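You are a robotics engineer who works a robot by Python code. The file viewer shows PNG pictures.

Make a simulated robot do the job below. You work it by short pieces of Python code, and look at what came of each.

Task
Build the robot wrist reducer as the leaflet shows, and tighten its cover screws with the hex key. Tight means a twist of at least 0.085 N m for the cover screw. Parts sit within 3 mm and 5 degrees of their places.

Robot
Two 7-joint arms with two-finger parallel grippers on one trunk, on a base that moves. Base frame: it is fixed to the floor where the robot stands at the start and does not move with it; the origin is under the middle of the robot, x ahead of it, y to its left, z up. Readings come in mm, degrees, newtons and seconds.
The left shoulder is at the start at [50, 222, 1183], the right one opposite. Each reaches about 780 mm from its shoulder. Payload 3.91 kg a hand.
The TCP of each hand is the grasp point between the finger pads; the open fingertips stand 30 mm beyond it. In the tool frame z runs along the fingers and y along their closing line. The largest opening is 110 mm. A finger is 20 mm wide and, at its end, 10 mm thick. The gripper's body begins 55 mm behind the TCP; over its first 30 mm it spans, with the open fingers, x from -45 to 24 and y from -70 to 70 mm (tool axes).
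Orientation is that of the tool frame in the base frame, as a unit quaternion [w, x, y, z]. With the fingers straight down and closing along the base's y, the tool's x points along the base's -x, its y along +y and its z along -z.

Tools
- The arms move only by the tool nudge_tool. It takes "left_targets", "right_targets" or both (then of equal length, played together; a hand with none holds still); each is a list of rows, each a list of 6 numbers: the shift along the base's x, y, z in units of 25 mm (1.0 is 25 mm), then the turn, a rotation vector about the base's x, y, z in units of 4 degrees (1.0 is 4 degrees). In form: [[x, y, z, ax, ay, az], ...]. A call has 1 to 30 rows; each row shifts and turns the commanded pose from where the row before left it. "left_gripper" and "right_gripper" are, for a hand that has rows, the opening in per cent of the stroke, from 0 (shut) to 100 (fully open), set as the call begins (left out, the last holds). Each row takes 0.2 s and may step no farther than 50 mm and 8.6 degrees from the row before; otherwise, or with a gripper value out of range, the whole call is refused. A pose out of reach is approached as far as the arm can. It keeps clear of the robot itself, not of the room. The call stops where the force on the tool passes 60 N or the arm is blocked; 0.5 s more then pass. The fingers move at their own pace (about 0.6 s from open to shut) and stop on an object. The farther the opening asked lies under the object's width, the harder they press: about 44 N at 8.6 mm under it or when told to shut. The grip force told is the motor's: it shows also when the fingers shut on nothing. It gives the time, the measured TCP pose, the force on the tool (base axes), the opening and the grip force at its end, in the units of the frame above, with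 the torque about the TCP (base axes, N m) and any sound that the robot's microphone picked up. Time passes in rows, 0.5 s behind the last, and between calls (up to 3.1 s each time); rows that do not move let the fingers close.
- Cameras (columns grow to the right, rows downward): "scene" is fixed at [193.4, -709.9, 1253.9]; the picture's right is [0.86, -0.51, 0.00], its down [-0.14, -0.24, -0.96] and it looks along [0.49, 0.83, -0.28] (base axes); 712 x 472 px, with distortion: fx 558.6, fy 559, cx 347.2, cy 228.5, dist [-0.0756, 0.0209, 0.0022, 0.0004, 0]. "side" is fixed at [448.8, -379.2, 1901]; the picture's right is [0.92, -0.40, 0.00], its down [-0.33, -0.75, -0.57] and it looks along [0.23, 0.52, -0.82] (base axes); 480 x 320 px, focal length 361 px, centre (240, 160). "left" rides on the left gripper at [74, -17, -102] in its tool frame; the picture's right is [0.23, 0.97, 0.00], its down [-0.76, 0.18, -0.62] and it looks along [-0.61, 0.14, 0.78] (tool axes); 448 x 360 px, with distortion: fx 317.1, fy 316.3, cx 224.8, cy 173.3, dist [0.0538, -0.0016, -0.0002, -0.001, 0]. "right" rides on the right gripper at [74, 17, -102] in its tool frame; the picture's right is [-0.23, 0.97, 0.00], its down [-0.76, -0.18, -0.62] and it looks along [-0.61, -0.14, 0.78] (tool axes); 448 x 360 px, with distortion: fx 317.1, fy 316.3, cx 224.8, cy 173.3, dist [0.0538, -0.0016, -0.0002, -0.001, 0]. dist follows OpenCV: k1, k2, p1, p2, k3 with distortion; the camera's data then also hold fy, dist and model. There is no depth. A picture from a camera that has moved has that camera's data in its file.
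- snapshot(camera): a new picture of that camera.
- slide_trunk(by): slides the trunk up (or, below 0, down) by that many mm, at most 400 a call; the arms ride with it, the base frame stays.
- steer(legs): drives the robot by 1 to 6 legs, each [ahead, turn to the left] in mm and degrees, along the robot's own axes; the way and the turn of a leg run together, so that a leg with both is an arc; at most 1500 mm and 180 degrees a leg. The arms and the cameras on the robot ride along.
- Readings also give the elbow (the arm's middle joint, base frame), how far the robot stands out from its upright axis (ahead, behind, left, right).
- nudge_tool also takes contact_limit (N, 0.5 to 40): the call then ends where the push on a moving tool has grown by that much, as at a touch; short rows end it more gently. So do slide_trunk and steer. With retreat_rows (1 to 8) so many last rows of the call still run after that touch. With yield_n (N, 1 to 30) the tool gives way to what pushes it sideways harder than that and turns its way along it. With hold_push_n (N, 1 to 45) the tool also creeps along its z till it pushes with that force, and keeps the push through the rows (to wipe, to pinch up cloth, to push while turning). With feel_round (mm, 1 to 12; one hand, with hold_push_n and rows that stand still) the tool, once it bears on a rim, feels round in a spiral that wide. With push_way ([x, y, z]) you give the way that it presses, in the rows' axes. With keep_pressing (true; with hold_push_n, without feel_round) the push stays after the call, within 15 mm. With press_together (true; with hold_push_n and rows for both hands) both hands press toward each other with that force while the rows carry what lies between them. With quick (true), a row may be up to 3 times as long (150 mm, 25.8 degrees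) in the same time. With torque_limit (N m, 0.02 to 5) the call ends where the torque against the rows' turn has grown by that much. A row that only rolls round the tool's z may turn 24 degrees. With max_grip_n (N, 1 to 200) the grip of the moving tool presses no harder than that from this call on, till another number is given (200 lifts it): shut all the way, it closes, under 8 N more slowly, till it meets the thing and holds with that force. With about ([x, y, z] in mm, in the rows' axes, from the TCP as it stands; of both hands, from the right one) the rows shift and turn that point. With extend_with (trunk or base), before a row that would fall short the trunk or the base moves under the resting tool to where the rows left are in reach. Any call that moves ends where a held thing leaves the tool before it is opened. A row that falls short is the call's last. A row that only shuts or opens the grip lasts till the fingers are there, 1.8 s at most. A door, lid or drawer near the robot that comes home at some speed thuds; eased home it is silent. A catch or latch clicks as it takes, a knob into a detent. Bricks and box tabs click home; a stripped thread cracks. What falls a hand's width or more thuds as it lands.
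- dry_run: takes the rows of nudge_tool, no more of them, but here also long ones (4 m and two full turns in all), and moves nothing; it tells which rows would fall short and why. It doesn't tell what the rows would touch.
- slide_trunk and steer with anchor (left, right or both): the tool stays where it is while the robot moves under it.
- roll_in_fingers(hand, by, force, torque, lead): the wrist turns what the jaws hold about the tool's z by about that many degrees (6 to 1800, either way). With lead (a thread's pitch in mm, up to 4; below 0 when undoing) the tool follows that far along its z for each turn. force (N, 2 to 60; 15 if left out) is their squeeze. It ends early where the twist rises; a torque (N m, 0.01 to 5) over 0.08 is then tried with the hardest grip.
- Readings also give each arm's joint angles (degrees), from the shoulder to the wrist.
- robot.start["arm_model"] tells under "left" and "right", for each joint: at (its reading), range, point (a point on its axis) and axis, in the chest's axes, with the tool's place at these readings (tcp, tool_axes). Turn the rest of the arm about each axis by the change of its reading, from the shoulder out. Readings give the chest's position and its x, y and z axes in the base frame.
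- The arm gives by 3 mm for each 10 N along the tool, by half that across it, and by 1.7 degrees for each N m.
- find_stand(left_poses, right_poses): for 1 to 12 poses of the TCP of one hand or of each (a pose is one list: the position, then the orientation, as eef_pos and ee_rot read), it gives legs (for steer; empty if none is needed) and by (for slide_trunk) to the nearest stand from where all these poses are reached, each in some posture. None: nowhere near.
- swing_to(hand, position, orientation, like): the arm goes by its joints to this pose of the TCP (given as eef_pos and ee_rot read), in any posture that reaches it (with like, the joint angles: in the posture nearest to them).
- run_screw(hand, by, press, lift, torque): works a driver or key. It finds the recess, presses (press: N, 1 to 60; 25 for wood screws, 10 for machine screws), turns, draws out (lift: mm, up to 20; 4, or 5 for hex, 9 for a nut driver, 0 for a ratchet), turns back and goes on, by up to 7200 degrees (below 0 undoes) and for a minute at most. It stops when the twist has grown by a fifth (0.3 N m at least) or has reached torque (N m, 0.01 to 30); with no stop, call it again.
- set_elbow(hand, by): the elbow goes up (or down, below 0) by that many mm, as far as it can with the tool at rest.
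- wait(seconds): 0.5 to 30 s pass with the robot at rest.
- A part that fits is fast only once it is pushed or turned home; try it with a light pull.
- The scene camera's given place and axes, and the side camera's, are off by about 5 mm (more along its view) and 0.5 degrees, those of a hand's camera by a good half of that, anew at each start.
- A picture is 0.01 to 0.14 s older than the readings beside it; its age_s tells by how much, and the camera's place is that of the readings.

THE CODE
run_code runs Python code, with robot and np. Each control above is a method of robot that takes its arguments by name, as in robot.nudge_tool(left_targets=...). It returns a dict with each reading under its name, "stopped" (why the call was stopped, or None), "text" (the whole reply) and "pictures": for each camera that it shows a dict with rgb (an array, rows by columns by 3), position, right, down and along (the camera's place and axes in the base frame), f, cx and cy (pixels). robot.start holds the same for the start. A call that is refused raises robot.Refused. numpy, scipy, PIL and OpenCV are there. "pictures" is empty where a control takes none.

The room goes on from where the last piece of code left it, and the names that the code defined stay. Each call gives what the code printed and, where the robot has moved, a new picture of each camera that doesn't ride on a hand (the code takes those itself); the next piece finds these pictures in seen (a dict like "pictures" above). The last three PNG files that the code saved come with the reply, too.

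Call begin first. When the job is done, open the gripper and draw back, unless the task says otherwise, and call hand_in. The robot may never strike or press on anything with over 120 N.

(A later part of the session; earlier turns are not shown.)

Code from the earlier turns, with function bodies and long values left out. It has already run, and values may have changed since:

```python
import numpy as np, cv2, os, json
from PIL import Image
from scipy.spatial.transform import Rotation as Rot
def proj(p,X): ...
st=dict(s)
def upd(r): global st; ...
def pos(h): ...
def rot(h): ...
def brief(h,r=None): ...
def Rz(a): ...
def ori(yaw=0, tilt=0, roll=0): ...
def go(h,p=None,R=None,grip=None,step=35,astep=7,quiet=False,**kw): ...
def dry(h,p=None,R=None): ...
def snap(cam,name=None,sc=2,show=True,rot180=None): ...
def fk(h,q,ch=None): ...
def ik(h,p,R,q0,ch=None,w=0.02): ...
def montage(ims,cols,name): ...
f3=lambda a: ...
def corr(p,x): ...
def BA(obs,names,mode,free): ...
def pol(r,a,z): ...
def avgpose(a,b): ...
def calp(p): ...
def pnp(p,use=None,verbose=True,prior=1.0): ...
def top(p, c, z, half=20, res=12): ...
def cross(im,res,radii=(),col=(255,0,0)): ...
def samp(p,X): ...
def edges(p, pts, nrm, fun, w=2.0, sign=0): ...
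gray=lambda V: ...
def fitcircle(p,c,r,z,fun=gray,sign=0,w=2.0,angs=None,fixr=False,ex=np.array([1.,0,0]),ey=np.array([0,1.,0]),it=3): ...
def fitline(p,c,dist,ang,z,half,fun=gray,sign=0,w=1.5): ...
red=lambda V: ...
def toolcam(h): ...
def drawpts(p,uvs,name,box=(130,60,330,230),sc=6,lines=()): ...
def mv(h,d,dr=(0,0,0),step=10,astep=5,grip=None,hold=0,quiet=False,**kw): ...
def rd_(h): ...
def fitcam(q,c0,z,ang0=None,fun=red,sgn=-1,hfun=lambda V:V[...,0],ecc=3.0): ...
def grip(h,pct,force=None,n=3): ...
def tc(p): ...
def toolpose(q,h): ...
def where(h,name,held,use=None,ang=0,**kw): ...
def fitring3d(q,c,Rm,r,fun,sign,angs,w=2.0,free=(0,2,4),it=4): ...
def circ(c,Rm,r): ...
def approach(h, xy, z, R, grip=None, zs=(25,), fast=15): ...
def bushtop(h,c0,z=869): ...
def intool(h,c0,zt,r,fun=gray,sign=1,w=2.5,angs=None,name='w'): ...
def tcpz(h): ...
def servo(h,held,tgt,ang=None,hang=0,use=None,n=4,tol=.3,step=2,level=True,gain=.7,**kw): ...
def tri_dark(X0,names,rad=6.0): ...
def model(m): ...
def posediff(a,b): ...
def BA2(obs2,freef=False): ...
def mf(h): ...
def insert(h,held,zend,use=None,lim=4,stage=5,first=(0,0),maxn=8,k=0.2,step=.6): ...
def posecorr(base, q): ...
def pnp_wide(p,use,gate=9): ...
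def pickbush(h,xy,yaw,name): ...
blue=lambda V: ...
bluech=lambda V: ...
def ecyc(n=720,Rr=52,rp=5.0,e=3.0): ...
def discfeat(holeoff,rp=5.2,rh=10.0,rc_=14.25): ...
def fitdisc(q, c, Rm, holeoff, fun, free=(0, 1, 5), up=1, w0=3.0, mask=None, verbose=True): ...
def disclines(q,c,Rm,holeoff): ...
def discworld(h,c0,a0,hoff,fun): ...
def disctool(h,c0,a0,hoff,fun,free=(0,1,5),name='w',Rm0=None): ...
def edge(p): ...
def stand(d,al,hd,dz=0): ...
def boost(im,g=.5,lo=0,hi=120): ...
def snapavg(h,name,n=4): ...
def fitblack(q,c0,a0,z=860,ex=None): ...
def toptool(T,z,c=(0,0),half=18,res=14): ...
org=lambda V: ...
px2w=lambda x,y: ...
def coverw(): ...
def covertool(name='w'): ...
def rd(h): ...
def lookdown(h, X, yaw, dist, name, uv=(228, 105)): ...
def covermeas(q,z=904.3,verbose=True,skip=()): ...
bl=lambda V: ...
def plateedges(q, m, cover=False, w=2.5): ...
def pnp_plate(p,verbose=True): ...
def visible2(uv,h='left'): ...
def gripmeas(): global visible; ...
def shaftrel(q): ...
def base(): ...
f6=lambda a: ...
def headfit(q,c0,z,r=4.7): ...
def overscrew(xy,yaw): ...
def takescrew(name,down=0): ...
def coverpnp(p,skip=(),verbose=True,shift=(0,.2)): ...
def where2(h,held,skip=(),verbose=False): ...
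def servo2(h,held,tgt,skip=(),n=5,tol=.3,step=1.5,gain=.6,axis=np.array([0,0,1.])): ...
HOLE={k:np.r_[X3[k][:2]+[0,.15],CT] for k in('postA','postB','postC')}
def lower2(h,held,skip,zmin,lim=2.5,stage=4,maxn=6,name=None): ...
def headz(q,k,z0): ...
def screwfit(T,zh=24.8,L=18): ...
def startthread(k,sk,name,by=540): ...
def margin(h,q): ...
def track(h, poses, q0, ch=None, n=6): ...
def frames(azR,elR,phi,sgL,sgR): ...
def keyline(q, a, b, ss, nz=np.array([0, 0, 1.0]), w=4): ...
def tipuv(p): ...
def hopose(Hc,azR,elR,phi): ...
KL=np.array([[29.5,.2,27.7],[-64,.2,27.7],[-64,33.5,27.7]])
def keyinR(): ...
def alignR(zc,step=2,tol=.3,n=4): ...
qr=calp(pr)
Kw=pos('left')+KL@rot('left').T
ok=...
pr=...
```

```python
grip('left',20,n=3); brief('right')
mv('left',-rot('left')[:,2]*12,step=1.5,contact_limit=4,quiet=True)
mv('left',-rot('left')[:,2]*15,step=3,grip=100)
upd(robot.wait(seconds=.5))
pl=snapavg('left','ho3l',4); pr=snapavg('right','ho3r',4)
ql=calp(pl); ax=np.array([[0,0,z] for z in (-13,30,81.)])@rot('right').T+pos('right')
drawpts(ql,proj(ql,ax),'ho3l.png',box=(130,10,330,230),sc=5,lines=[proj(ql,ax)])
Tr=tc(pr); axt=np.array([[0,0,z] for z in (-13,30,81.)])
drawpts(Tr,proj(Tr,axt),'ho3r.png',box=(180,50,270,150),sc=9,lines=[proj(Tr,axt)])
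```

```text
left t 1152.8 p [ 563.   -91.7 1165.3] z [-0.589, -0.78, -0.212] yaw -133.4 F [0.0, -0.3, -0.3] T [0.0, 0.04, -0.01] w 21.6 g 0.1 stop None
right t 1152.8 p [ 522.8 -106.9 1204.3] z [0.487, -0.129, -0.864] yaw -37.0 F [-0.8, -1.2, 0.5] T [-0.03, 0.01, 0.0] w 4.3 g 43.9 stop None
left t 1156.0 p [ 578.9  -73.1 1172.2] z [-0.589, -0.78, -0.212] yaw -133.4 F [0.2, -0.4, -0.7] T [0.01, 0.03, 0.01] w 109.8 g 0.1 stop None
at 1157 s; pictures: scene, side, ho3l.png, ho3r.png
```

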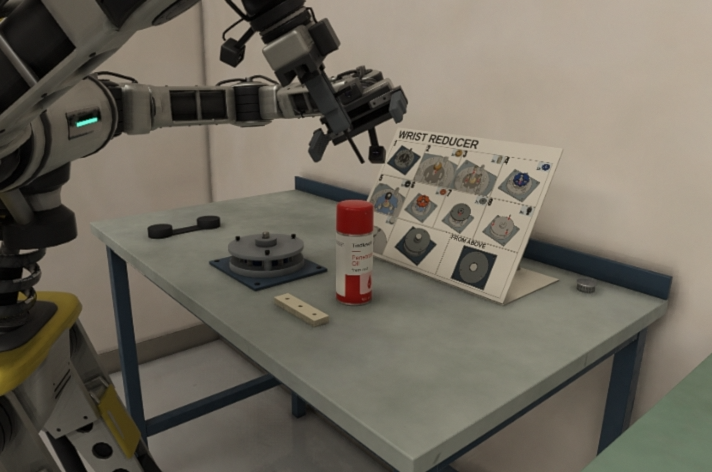

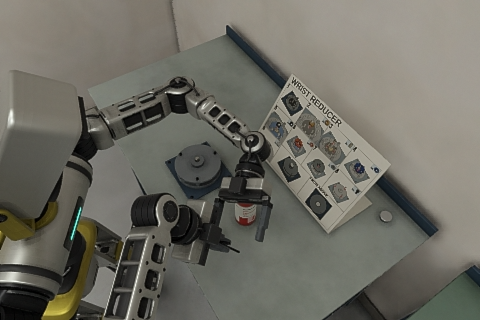

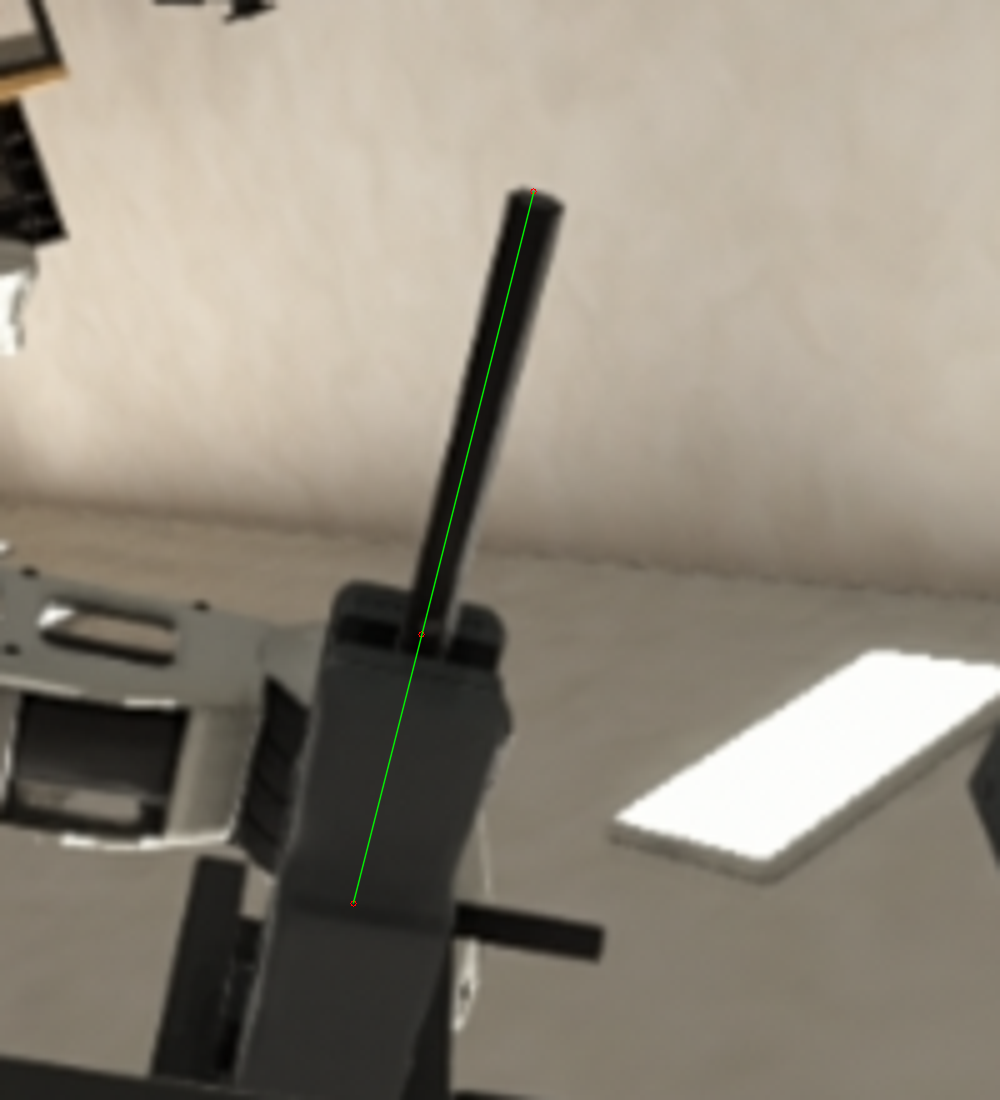

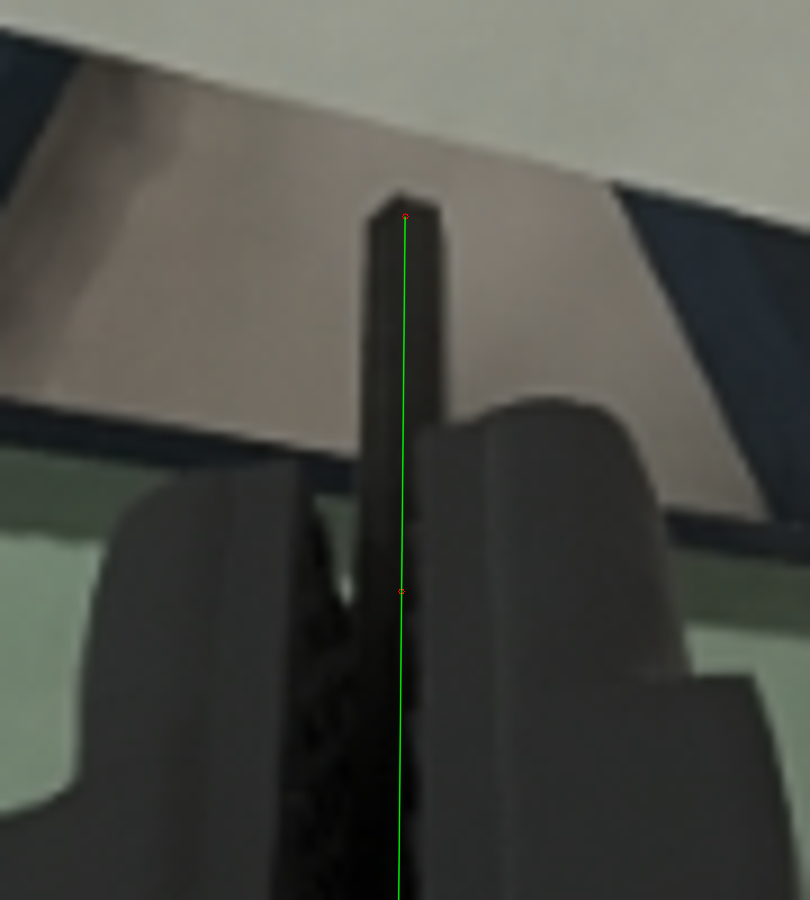

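```python
KEYT=np.array([-.5,0,80.])
mv('left',-rot('left')[:,2]*70,step=8,quiet=True)
def rel(x,y,z):
    b=st['robot x, y, heading']; return np.r_[np.array(b[:2])+Rz(b[2])[:2,:2]@[x,y],z]
def hdg(): return st['robot x, y, heading'][2]
print(dry('left',rel(420,200,1200),ori(hdg()+170,25)))
go('left',rel(420,200,1200),ori(hdg()+170,25),step=15,astep=5)
print(dry('left',rel(350,300,1180),ori(hdg()+20,0)))
go('left',rel(350,300,1180),ori(hdg()+20,0),step=15,astep=7)
print(dry('right',rel(380,-130,1200),ori(hdg()-20,10)))
go('right',rel(380,-130,1200),ori(hdg()-20,10),step=10,astep=4)
print(st['left_joint angles'],st['right_joint angles'],st['stands out'])
for d_,al,hd_ in ((265,640,15),(265,580,20),(265,700,10)):
    ch=stand(d_,al,hd_)
    for k in HOLE:
        for yaw in (-10,):
            q_,e=ik('right',HOLE[k]+[0,0,92],ori(yaw,0),st['right_joint angles'],ch); print((d_,al,hd_),k,yaw,q_.round(),round(e,1),fk('right',q_,ch)[2][3].round())
```

```text
every row is in reach
left t 1162.8 p [ 620.4  115.8 1201.5] z [-0.351, 0.237, -0.906] yaw 145.4 F [-0.4, -0.4, -0.2] T [0.02, -0.02, 0.03] w 109.8 g 0.0 stop None
every row is in reach
left t 1167.5 p [ 595.5  234.3 1180.1] z [0.002, -0.004, -1.0] yaw -4.8 F [-0.2, 0.0, 0.1] T [0.0, -0.03, -0.03] w 109.8 g 0.0 stop None
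every row is in reach
right t 1170.0 p [ 442.6 -167.2 1199.8] z [0.125, -0.12, -0.985] yaw -44.6 F [-0.2, 0.2, -0.7] T [-0.01, -0.01, 0.01] w 4.3 g 43.9 stop None
[134.2, 66.1, -104.7, 112.8, -63.5, 106.9, -111.4] [121.6, 37.8, -86.6, 109.2, -68.5, 103.0, -86.7] [414.0, 293.0, 553.0, 448.0]
(265, 640, 15) postA -10 [  99.   41. -100.  111.  -85.   83.  -86.] 0.0 [ 519.  -45. 1217.]
(265, 640, 15) postB -10 [ 98.  19. -99.  97. -83.  83. -78.] 0.0 [ 541.   66. 1220.]
(265, 640, 15) postC -10 [  96.   23.  -99.   78.  -83.   84. -100.] 0.0 [ 542.   49. 1212.]
(265, 580, 20) postA -10 [  99.   37. -100.  110.  -85.   83.  -78.] 0.0 [ 560.  -49. 1219.]
(265, 580, 20) postB -10 [ 98.  15. -99.  92. -83.  83. -73.] 0.0 [ 565.   66. 1220.]
(265, 580, 20) postC -10 [  96.   20. -100.   76.  -82.   84.  -95.] 0.0 [ 569.   38. 1212.]
(265, 700, 10) postA -10 [  99.   44. -101.  109.  -85.   84.  -96.] 0.0 [ 472.  -33. 1216.]
(265, 700, 10) postB -10 [ 98.  24. -99. 100. -84.  83. -85.] 0.0 [ 509.   68. 1219.]
(265, 700, 10) postC -10 [  96.   24.  -99.   77.  -83.   85. -108.] 0.0 [ 510.   66. 1211.]
at 1170 s; pictures: scene, side
```

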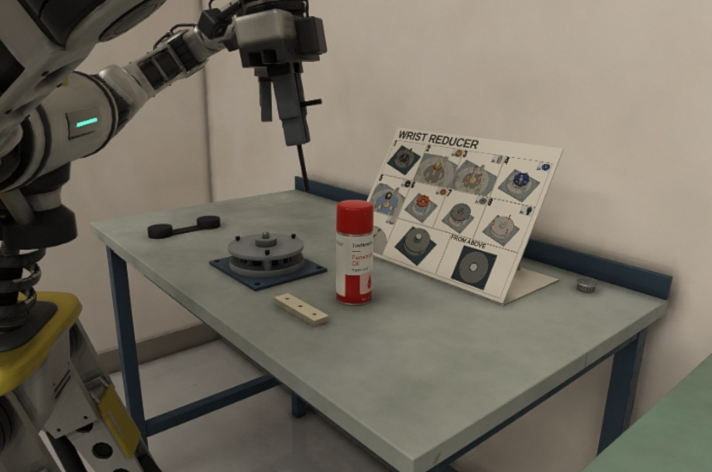

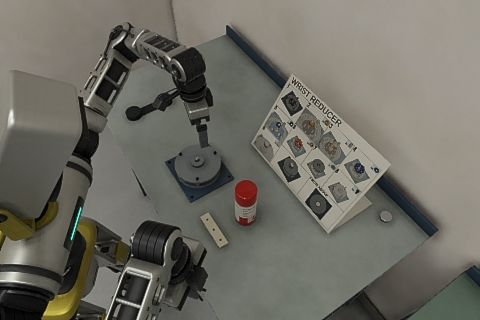

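```python
r=upd(robot.steer(legs=[[0,54.7],[25,0]])); print(r['stopped']); base(); brief('right'); brief('left')
for k in HOLE:
    for yaw in (-20,10):
        q_,e=ik('right',HOLE[k]+[0,0,92],ori(yaw,0),st['right_joint angles']); print(k,yaw,q_.round(),round(e,1),fk('right',q_)[2][3].round())
```

```text
None
base [176.5, 126.2, 29.9] [-252.  492.] None
right t 1173.5 p [ 573.1  194.3 1199.8] z [0.171, 0.033, -0.985] yaw 9.8 F [-0.4, -0.3, -0.1] T [-0.01, 0.01, 0.0] w 4.3 g 44.3 stop None
left t 1173.5 p [ 335.2  552.3 1178.5] z [-0.002, -0.005, -1.0] yaw 49.8 F [0.0, 0.8, 0.0] T [0.01, -0.02, 0.03] w 109.8 g 0.0 stop None
postA -20 [ 100.   33. -101.  110.  -84.   82.  -54.] 0.0 [ 628.  -42. 1227.]
postA 10 [  99.   33. -101.  110.  -84.   82.  -84.] 0.0 [ 629.  -43. 1223.]
postB -20 [  99.   10. -101.   87.  -81.   81.  -55.] 0.0 [ 605.   71. 1226.]
postB 10 [  98.   11. -100.   87.  -82.   82.  -85.] 0.0 [ 606.   71. 1222.]
postC -20 [  98.   20. -101.   77.  -81.   83.  -74.] 0.0 [ 621.   27. 1218.]
postC 10 [  97.   20. -100.   77.  -82.   84. -104.] 0.0 [ 621.   26. 1215.]
at 1174 s; pictures: scene, side
```

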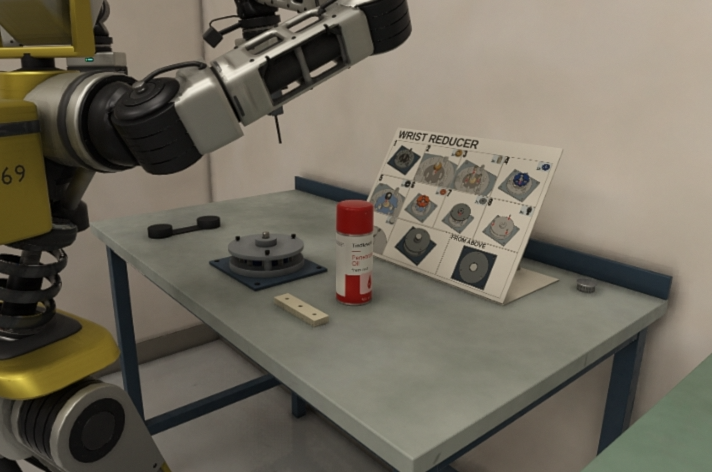

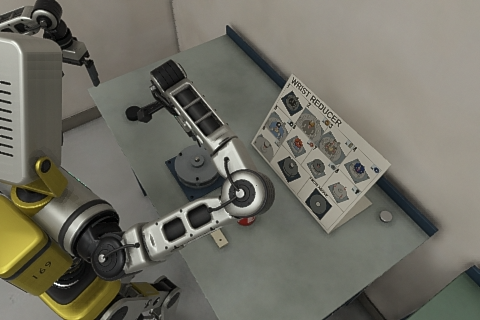

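```python
h='right'; sk=('postA','postB','postC'); k='postA'
go(h,[HOLE[k][0],HOLE[k][1],1100],ori(0,0),step=10,astep=3,quiet=True)
go(h,[HOLE[k][0],HOLE[k][1],1015],ori(0,0),step=4,contact_limit=3)
upd(robot.wait(seconds=.5)); print(st['right_joint angles'],st['right_elbow'])
q,t,R,X=where2(h,KEYT,sk,True); z=headz(q,k,914)
drawpts(q,q['U'],'ka0.png',box=(0,0,448,260),sc=2,lines=[proj(q,circ(np.r_[HOLE[k][:2],z],np.eye(3),4.7))])
a=drawpts(snapavg(h,'w',3),[],None,box=(190,35,260,105),sc=10); Image.fromarray(boost(a,.6,0,170)).save('ka1.png')
```

```text
right t 1180.9 p [ 567.8  236.1 1014.2] z [0.004, -0.004, -1.0] yaw -0.0 F [0.2, 0.1, 0.2] T [0.01, 0.01, 0.01] w 4.3 g 44.3 stop None
[101.8, 33.0, -99.8, 110.5, -82.1, 83.7, -74.2] [626.4, -43.5, 1234.4]
  cover fit n [38 34] 17 med 0.09 [ 0.36  0.8   0.27 -0.06 -0.02  0.01  0.  ]
tcp [ 568.36  236.23 1014.72] tip [569.21 236.11 934.72] tilt [ 0.25 -0.08]
head top z 915.35 side offset 0.69 e 0.07
at 1181 s; pictures: scene, side, ka0.png, ka1.png
```

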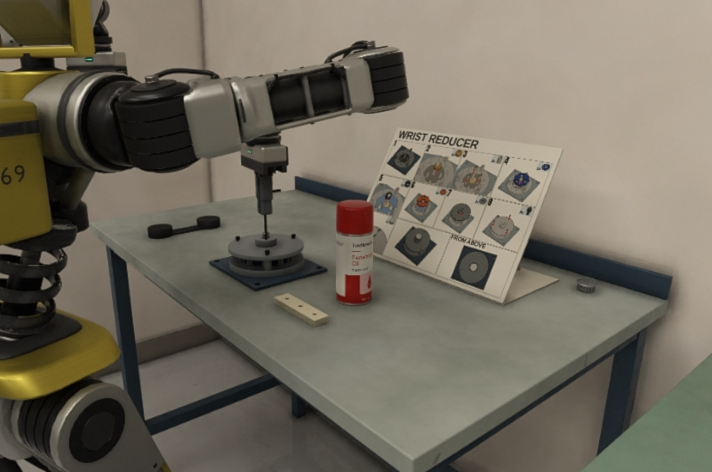

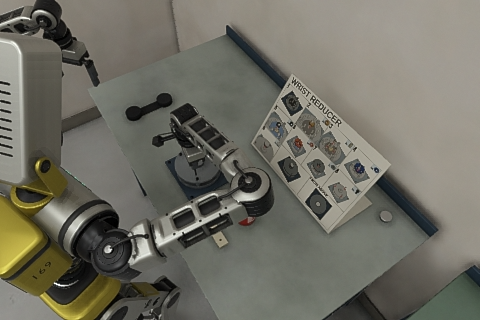

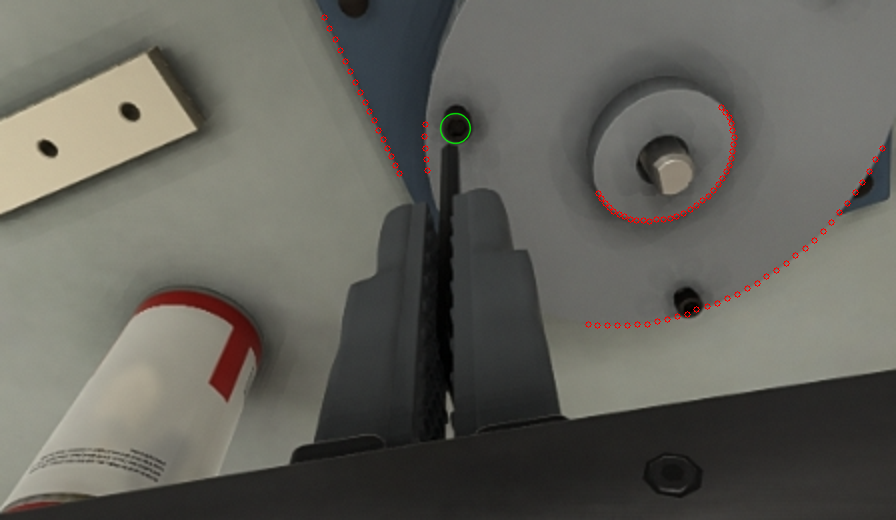

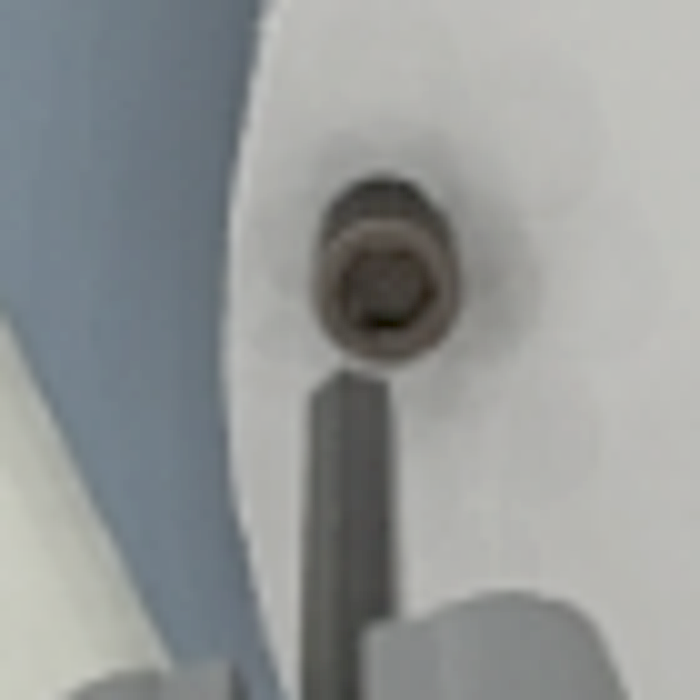

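```python
SC={'postA':np.array([570.4,237.9]),'postB':np.array([551.8,352.0]),'postC':np.array([660.0,311.0])}
q,t,R,X=servo2(h,KEYT,np.r_[SC[k],919.5],skip=sk,n=5,tol=.5)
a=drawpts(snapavg(h,'w',3),[],None,box=(190,35,260,105),sc=8)
r=upd(robot.run_screw(hand='right',by=720,press=10,lift=5,torque=0.12))
def extra(r): 
    print([l for l in r['text'].split('\n') if not l.startswith(('left_','right_','chest','stands','trunk','robot x'))])
extra(r); brief(h); print(st['right_joint angles'])
b=drawpts(snapavg(h,'w',3),[],None,box=(190,35,260,105),sc=8); montage([boost(a,.6,0,170),boost(b,.6,0,170)],2,'ka2.png')
q,t,R,X=where2(h,KEYT,sk,True)
```

```text
tcp [ 568.34  236.21 1014.73] tip [569.2  236.11 934.74] tilt [ 0.26 -0.08]
tcp [570.19 237.68 999.11] tip [571.13 237.54 919.11] tilt [ 0.32 -0.1 ]
tcp [569.38 238.29 999.01] tip [570.3  238.14 919.01] tilt [ 0.3  -0.11]
err [-0.1   0.24 -0.49]
['clock: 1241.6', 'turned: 718.0']
right t 1241.6 p [571.1 235.9 989.8] z [0.008, -0.0, -1.0] yaw -152.2 F [0.1, 0.4, 0.0] T [0.02, 0.0, 0.06] w 4.3 g 44.3 stop None
[82.8, 33.4, -82.5, 110.1, -94.9, 95.5, 78.1]
  cover fit n [34 23] 22 med 0.09 [-1.42 -0.1  -0.62  0.03 -0.07  0.01  0.  ]
tcp [571.21 237.21 989.92] tip [571.43 236.83 909.92] tilt [ 0.48 -0.1 ]
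at 1242 s; pictures: scene, side, ka2.png
```

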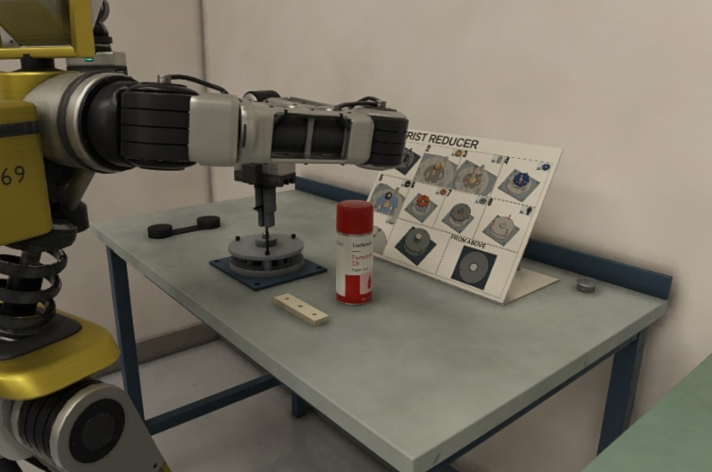

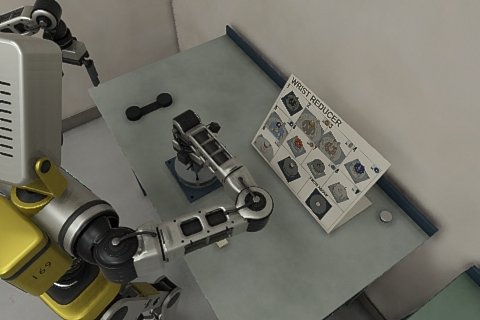

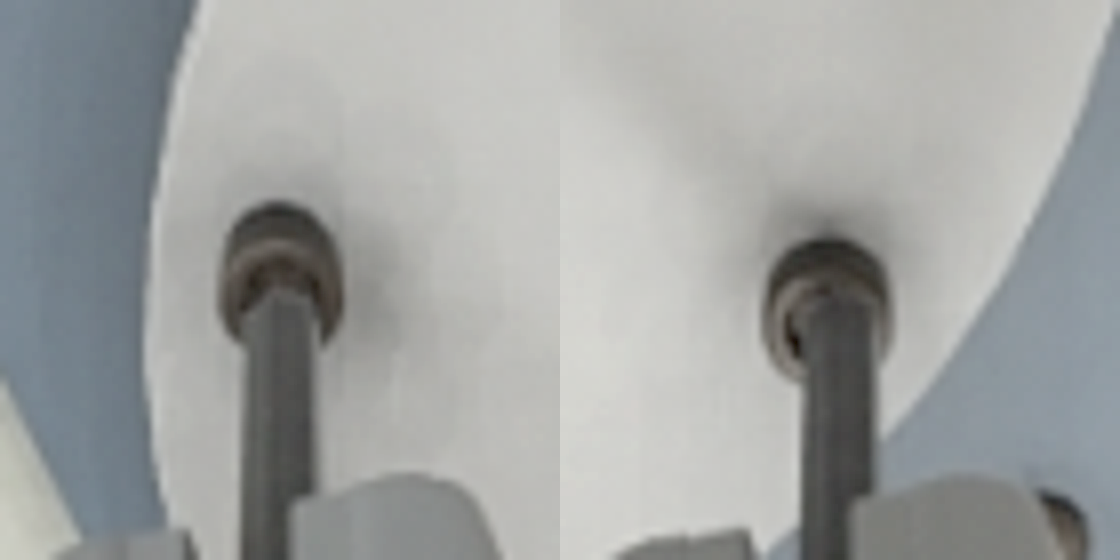

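```python
print(r['text'][-700:])
mv(h,(0,0,8),step=.8,contact_limit=6,quiet=True); mv(h,(0,0,14),step=2)
go(h,np.r_[SC[k],1014],ori(0,0),step=3,astep=8); upd(robot.wait(seconds=.5))
q,t,R,X=where2(h,KEYT,sk,True); z=headz(q,k,913)
pk=snapavg(h,'w',3); a=drawpts(pk,[],None,box=(190,35,260,105),sc=10); Image.fromarray(boost(a,.6,0,170)).save('ka3.png')
```

```text
_grip_width: 109.8
left_grasp_force: 0.0
left_joint angles: [134.0, 66.1, -104.7, 112.4, -63.3, 107.0, -111.7]
left_elbow: [72.6, 622.6, 1278.7]
right_eef_pos: [571.1, 235.9, 989.8]
right_ee_rot: [0.001, 0.971, 0.24, 0.004]
right_force: [0.1, 0.4, 0.0]
right_ft_torque: [0.02, 0.0, 0.06]
right_grip_width: 4.3
right_grasp_force: 44.3
right_joint angles: [82.8, 33.4, -82.5, 110.1, -94.9, 95.5, 78.1]
right_elbow: [625.8, -45.5, 1157.9]
trunk travel left (down, up): [-425.0, 58.0]
robot x, y, heading: [176.7, 126.2, 29.9]
stands out: [496.0, 293.0, 553.0, 430.0]
chest position: [177.7, 122.8, 1184.6]
chest axes: [[0.8685, 0.4957, 0.0], [-0.4957, 0.8685, 0.0001], [0.0, -0.0001, 1.0]]
turned: 718.0
right t 1245.9 p [ 569.8  237.4 1013.2] z [0.006, 0.001, -1.0] yaw -152.3 F [-0.2, 0.5, 0.1] T [0.0, 0.0, -0.03] w 4.3 g 43.6 stop None
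right t 1250.5 p [ 571.3  237.3 1010.5] z [-0.002, 0.004, -1.0] yaw -0.1 F [-0.1, 0.6, 0.0] T [0.02, -0.02, 0.0] w 4.3 g 43.9 stop None
  cover fit n [38 34] 17 med 0.09 [-0.05  0.55 -0.37 -0.01 -0.02 -0.03  0.  ]
tcp [ 571.35  237.19 1011.66] tip [571.61 237.58 931.66] tilt [-0.17  0.28]
head top z 913.54 side offset 0.64 e 0.03
at 1251 s; pictures: scene, side, ka3.png
```

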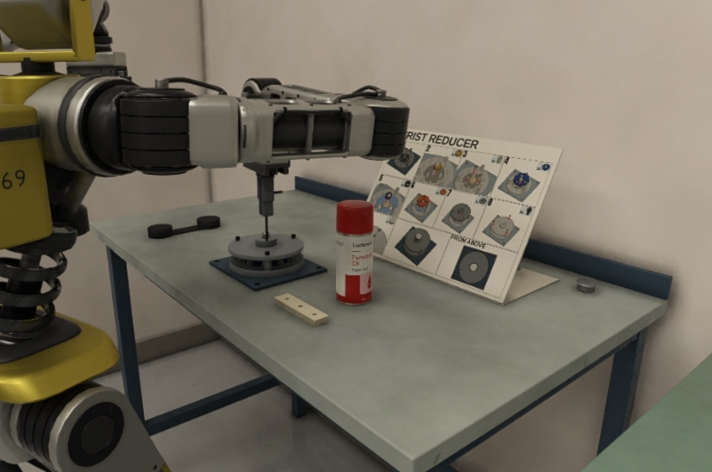

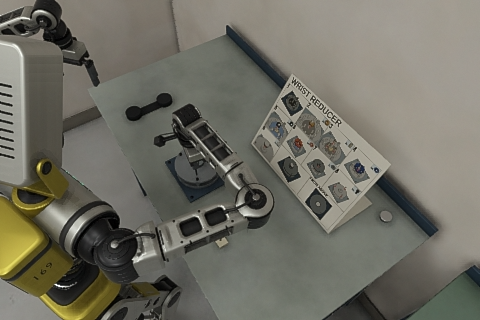

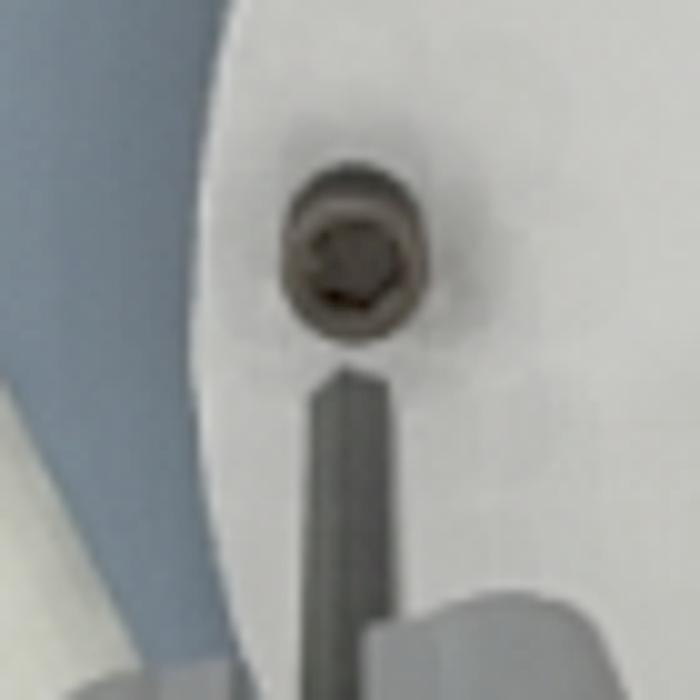

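```python
def drive(k,ztop,by=1440,torque=.12,press=10):
    q,t,R,X=servo2('right',KEYT,np.r_[SC[k],ztop+5],skip=sk,n=5,tol=.5)
    r=upd(robot.run_screw(hand='right',by=by,press=press,lift=5,torque=torque)); extra(r); brief('right'); print(st['right_joint angles'])
    q,t,R,X=where2('right',KEYT,sk); return r
def liftlook(k,name,z0=912):
    h='right'
    r=mv(h,-rot(h)[:,2]*8,step=.8,contact_limit=8,quiet=True); print('lift',r['stopped'])
    if r['stopped']: return
    mv(h,(0,0,12),step=2,quiet=True)
    go(h,np.r_[SC[k],1013],ori(0,0),step=3,astep=8,quiet=True); upd(robot.wait(seconds=.5))
    q,t,R,X=where2(h,KEYT,sk); z=headz(q,k,z0)
    pk=snapavg(h,'w',3); a=drawpts(pk,[],None,box=(190,35,260,105),sc=10); Image.fromarray(boost(a,.6,0,170)).save(name); return z
r=drive('postA',912.4)
a=drawpts(snapavg(h,'w',3),[],None,box=(190,35,260,105),sc=8); Image.fromarray(boost(a,.6,0,170)).save('ka4.png')
```

```text
tcp [ 571.41  237.16 1011.61] tip [571.67 237.57 931.61] tilt [-0.18  0.29]
tcp [570.74 236.18 997.8 ] tip [570.96 236.68 917.81] tilt [-0.21  0.36]
tcp [570.48 237.79 997.63] tip [570.72 238.23 917.63] tilt [-0.19  0.31]
err [0.32 0.33 0.23]
['clock: 1272.2', 'turned: 4.0', 'stopped: the twist has grown']
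right t 1272.2 p [569.  238.6 985.1] z [0.015, -0.002, -1.0] yaw -151.0 F [0.1, 0.4, 0.0] T [-0.03, 0.0, 0.0] w 4.3 g 44.6 stop the twist has grown
[80.2, 32.5, -79.4, 110.1, -96.7, 98.3, 77.1]
tcp [570.19 238.48 985.71] tip [571.   237.92 905.72] tilt [ 0.89 -0.23]
at 1272 s; pictures: scene, side, ka4.png
```

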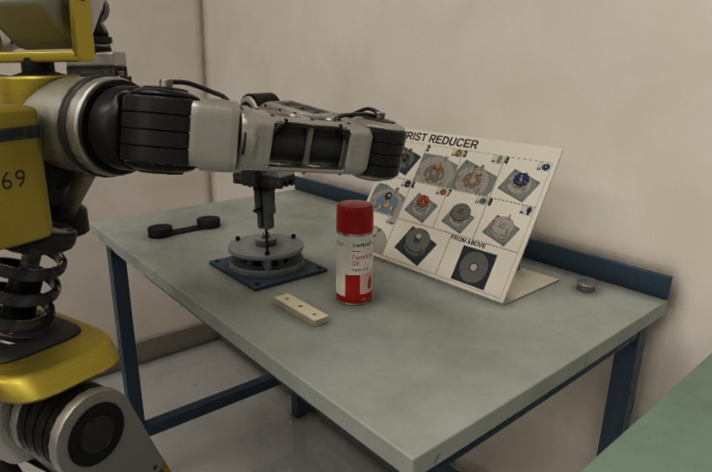

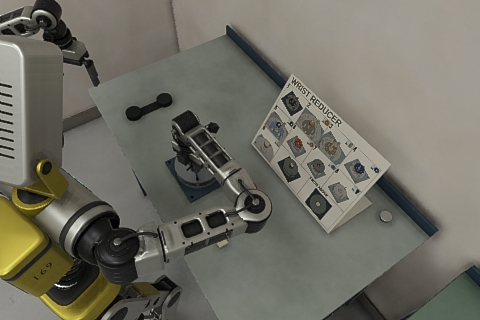

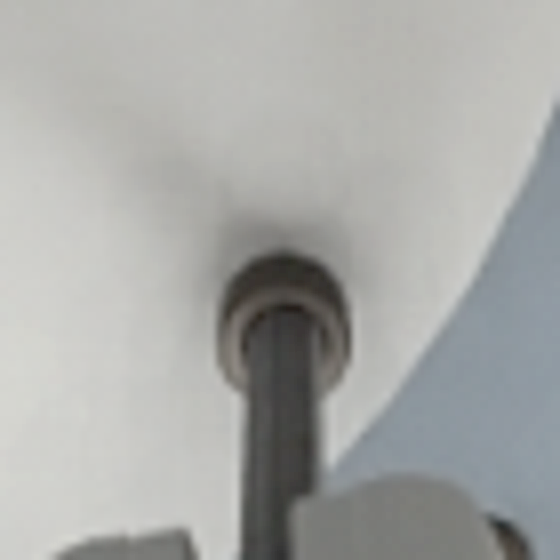

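```python
def tq(h='right',n=5):
    T=[];F=[]
    for i in range(n):
        upd(robot.wait(seconds=.5)); T.append(st[h+'_ft_torque']); F.append(st[h+'_mean force'])
    return np.mean(T,0),np.mean(F,0)
def yawof(h): R=rot(h); return np.degrees(np.arctan2(-R[0,1],R[1,1]))
def turnkey(deg,step=.5,**kw):
    R=rot('right'); return mv('right',(0,0,0),R[:,2]*deg,astep=step,hold=1,quiet=True,about=[float(v) for v in R@KEYT],**kw)
T0,F0=tq(n=8); print('base',T0.round(3),F0)
for i in range(10):
    turnkey(2); T,F=tq(n=4); print('yaw %.1f'%yawof(h),'T',T.round(3),'F',F.round(1),pos(h))
    if abs(T[2])>.1: break
```

```text
base [ 0.    0.   -0.01] [ 0.06  0.04 -0.1 ]
yaw -152.9 T [-0.05  0.05  0.01] F [-0.7 -1.   0.2] [569.1 238.6 985.1]
yaw -155.2 T [-0.15  0.08 -0.  ] F [-1.  -1.8 -0. ] [570.2 239.5 986.6]
yaw -157.0 T [-0.06  0.07  0.04] F [-0.3 -1.  -0.1] [570.4 238.9 985.6]
yaw -159.0 T [ 0.03 -0.01  0.02] F [ 0.  0. -0.] [570.6 238.9 985.6]
yaw -161.4 T [-0.01  0.01  0.04] F [ 0.2 -0.6  2.5] [570.5 238.8 985.6]
yaw -163.2 T [0.07 0.14 0.03] F [-1.4  0.9 -0. ] [571.  237.2 985.1]
yaw -165.2 T [0.07 0.09 0.03] F [-0.8  0.6 -0.1] [570.1 238.1 985.6]
yaw -167.4 T [0.09 0.16 0.04] F [-1.9  1.  -0.3] [570.2 237.6 984.1]
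yaw -169.2 T [-0.11  0.1   0.03] F [-0.9 -1.6  0.3] [571.1 238.2 985.5]
yaw -171.3 T [0.06 0.09 0.06] F [-1.2  0.6 -0.1] [571.  237.8 985.5]
at 1308 s; pictures: scene, side
```

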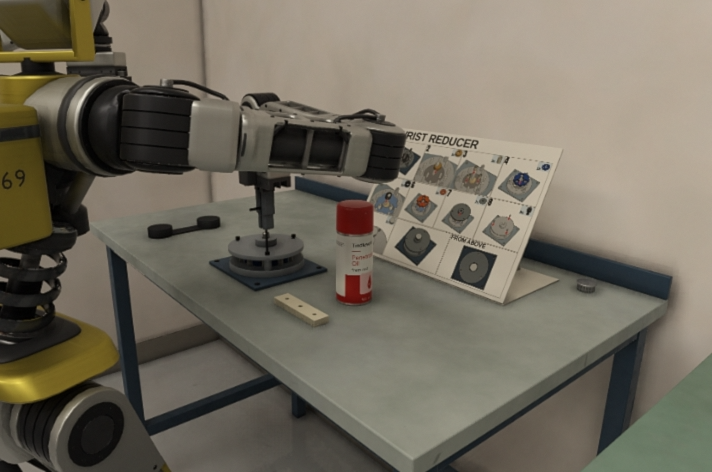

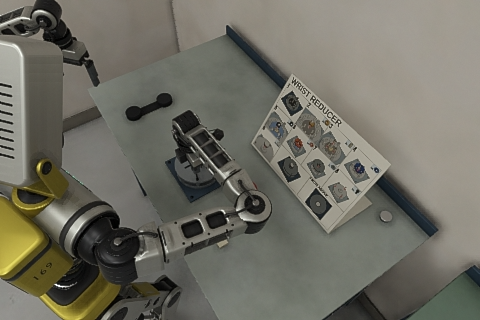

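```python
for i in range(11):
    r=turnkey(5,step=1); T1=st['right_ft_torque'][2]; T,F=tq(n=3); print('yaw %.1f'%yawof(h),'T0',T1,'T',T.round(3),'F',F.round(1),pos(h),st['right_joint angles'][6],[l for l in r['text'].split('\n') if 'sound' in l or 'heard' in l])
    if abs(T[2])>.1: break
a=drawpts(snapavg(h,'w',3),[],None,box=(190,35,260,105),sc=8); Image.fromarray(boost(a,.6,0,170)).save('ka5.png')
```

```text
yaw -176.3 T0 0.12 T [0.04 0.06 0.07] F [-0.5  0.3 -0.2] [569.8 238.6 984.8] 102.4 []
yaw 178.5 T0 0.11 T [-0.06  0.18  0.08] F [-1.5 -1.3 -0.1] [570.4 238.8 984.8] 107.0 []
yaw 173.5 T0 0.13 T [0.01 0.04 0.07] F [ 0.4 -0.   0.2] [570.  238.1 984.8] 112.2 []
yaw 168.5 T0 0.22 T [0.06 0.09 0.11] F [-0.2  0.2 -0.1] [570.  238.2 984.8] 117.2 []
at 1320 s; pictures: scene, side, ka5.png
```

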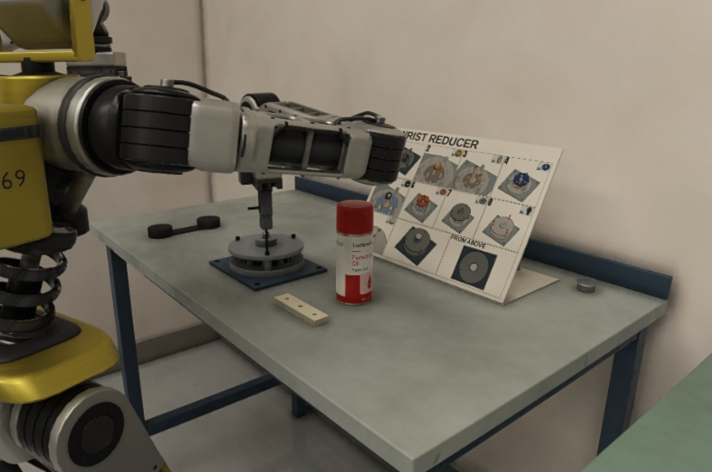

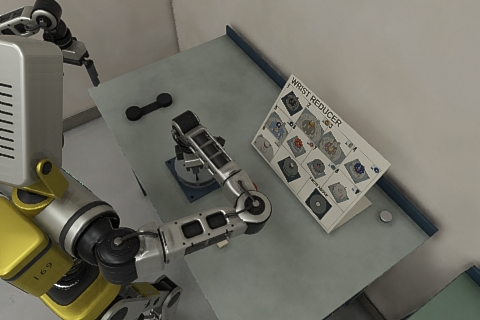

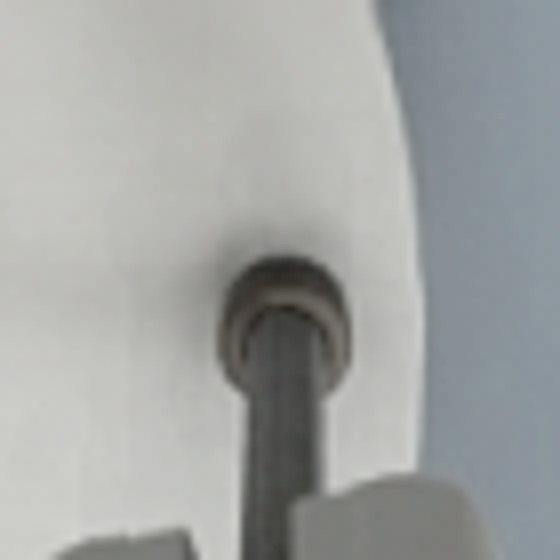

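```python
print([k_ for k_ in st.keys()][20:])
L=[]
for i in range(10):
    upd(robot.wait(seconds=.5)); L.append(st['right_ft_torque'][2])
print(L,np.mean(L),yawof(h))
extra(r)
```

```text
['robot x, y, heading', 'stands out', 'chest position', 'chest axes', 'pictures', 'arm_model', "left joints allow a turn about the tool's z of", "right joints allow a turn about the tool's z of", 'left hand out of reach, approached as far as the arm can', 'left_mean force', 'right_mean force', 'stopped in row 16 (left hand)', 'stopped in row 9 (left hand)', 'stopped in row 14 (left hand)', 'stopped in row 6 (right hand)', 'stopped in row 8 (left hand)', 'stopped in row 10 (left hand)', 'stopped in row 25 (left hand)', 'stopped in row 7 (left hand)', 'stopped in row 13 (left hand)', 'stopped in row 3 (left hand)', 'fingers rolled', 'strokes', 'turned']
[0.08, 0.1, 0.08, 0.08, 0.06, 0.1, 0.05, 0.11, 0.07, 0.1] 0.08299999999999999 168.52156419879765
['clock: 1318.0', "right joints allow a turn about the tool's z of: [60.0, -290.0]"]
at 1325 s; pictures: scene, side
```

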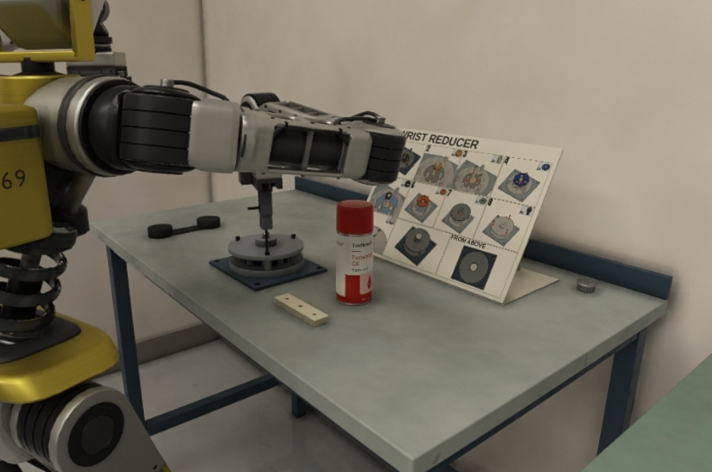

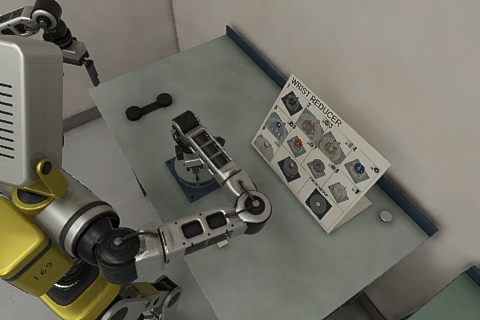

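```python
turnkey(-1.5); T,F=tq(n=3); print(T,F)
z=liftlook('postA','ka6.png'); brief(h)
```

```text
[-0.02 -0.02  0.02] [-0.05 -0.1  -0.12]
lift None
tcp [ 571.29  238.51 1010.62] tip [571.48 238.49 930.62] tilt [ 0.13 -0.37]
head top z 910.50 side offset -0.78 e 0.05
right t 1335.0 p [ 571.1  239.8 1009.6] z [0.004, -0.007, -1.0] yaw 89.4 F [-0.4, 0.6, -0.3] T [0.02, -0.02, 0.03] w 4.3 g 43.9 stop None
at 1335 s; pictures: scene, side, ka6.png
```

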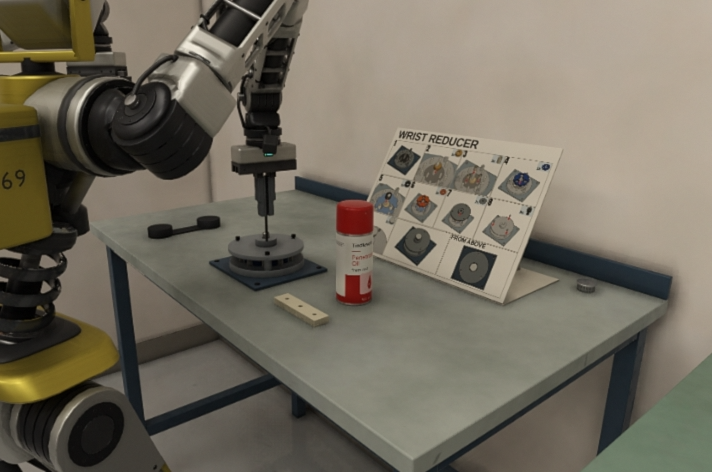

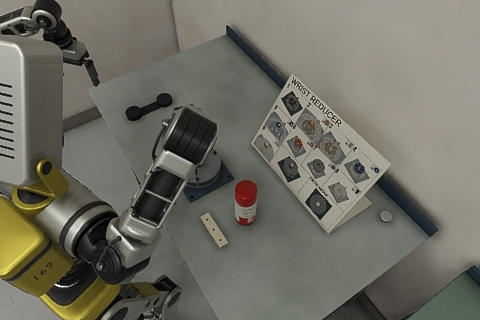

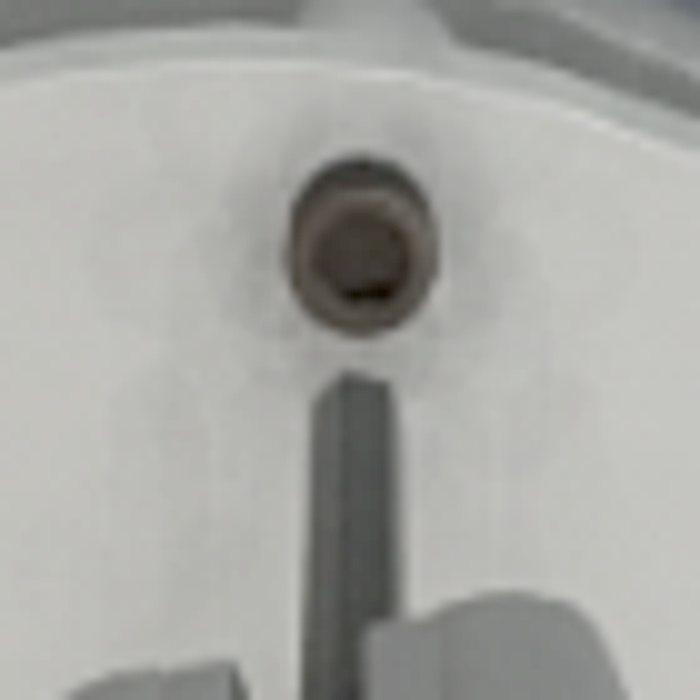

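```python
print(st['right_joint angles'],st['right_elbow'])
mv(h,(0,0,25),step=5,quiet=True)
def unwind(h,target_yaw,ccw=True):
    d=(target_yaw-yawof(h))%360
    if not ccw: d-=360
    while abs(d)>1e-6:
        s=np.clip(d,-120,120); mv(h,(0,0,0),(0,0,s),astep=7,quiet=True); d-=s
    brief(h); print(st[h+'_joint angles'],st[h+'_elbow'])
unwind(h,0)
```

```text
[138.8, 9.0, -146.2, 109.2, -40.9, 46.0, 173.5] [531.0, 28.8, 1391.5]
right t 1345.6 p [ 573.7  238.2 1035.2] z [-0.012, 0.004, -1.0] yaw 0.3 F [-0.3, -0.1, 0.2] T [0.0, -0.03, 0.03] w 4.3 g 44.0 stop None
[108.8, 32.4, -103.4, 108.5, -75.3, 81.9, -77.4] [619.5, -45.0, 1260.3]
at 1346 s; pictures: scene, side
```

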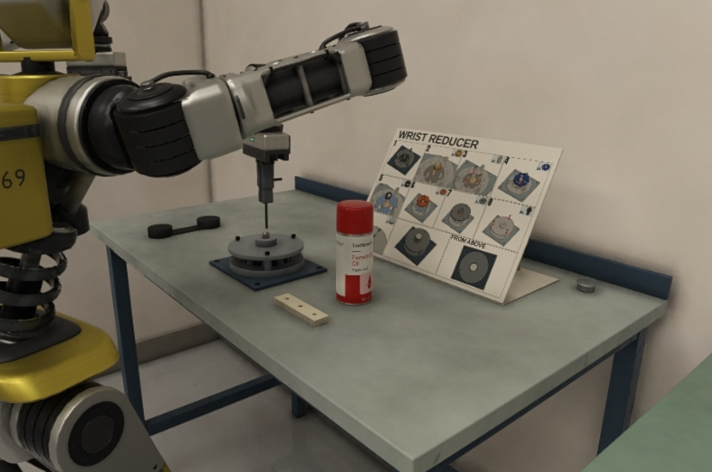

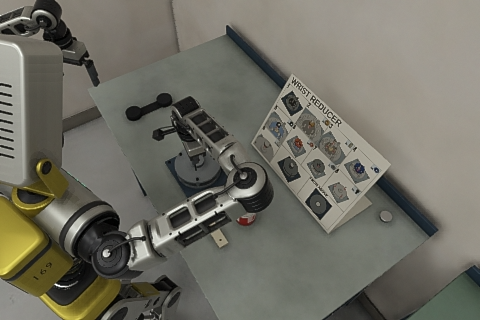

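```python
def liftlook(k,name,z0=911):
    h='right'
    r=mv(h,-rot(h)[:,2]*8,step=.8,contact_limit=8,quiet=True); print('lift',r['stopped'])
    if r['stopped']: return
    mv(h,(0,0,18),step=2,quiet=True)
    if st['right_joint angles'][6]>-40: unwind(h,0)
    go(h,np.r_[SC[k],1013],ori(0,0),step=3,astep=8,quiet=True); upd(robot.wait(seconds=.5))
    q,t,R,X=where2(h,KEYT,sk); HOLE[k][:2]=SC[k]; z=headz(q,k,z0)
    pk=snapavg(h,'w',3); a=drawpts(pk,[],None,box=(190,35,260,105),sc=10); Image.fromarray(boost(a,.6,0,170)).save(name); return z
k='postB'
go(h,np.r_[SC[k],1035],ori(0,0),step=10,quiet=True)
go(h,np.r_[SC[k],1013],ori(0,0),step=3,contact_limit=3,quiet=True); upd(robot.wait(seconds=.5))
q,t,R,X=where2(h,KEYT,sk,True); z=headz(q,k,913)
a=drawpts(snapavg(h,'w',3),[],None,box=(190,35,260,105),sc=8)
r=drive('postB',913.2,by=1440,torque=.13)
b=drawpts(snapavg(h,'w',3),[],None,box=(190,35,260,105),sc=8); montage([boost(a,.6,0,170),boost(b,.6,0,170)],2,'kb1.png')
```

```text
cover fit n [39 14] 44 med 0.11 [-0.05  0.84 -0.15  0.01  0.05 -0.02  0.  ]
tcp [ 553.66  352.64 1012.98] tip [554.09 351.99 932.98] tilt [-0.06 -0.47]
head top z 914.03 side offset 0.16 e 0.06
tcp [ 553.67  352.61 1013.  ] tip [554.13 351.98 933.01] tilt [-0.03 -0.45]
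tcp [551.16 352.51 998.16] tip [551.72 351.85 918.16] tilt [ 0.04 -0.48]
err [-0.08 -0.15 -0.04]
['clock: 1424.9', 'turned: 301.0']
right t 1424.9 p [552.5 351.8 995.6] z [0.009, -0.007, -1.0] yaw 149.3 F [1.2, 0.4, -0.4] T [-0.02, -0.02, -0.05] w 4.3 g 44.1 stop None
[103.8, 9.3, -105.7, 86.6, -75.6, 78.3, 134.4]
tcp [551.97 351.56 995.94] tip [552.16 351.24 915.94] tilt [ 0.44 -0.41]
at 1425 s; pictures: scene, side, kb1.png
```

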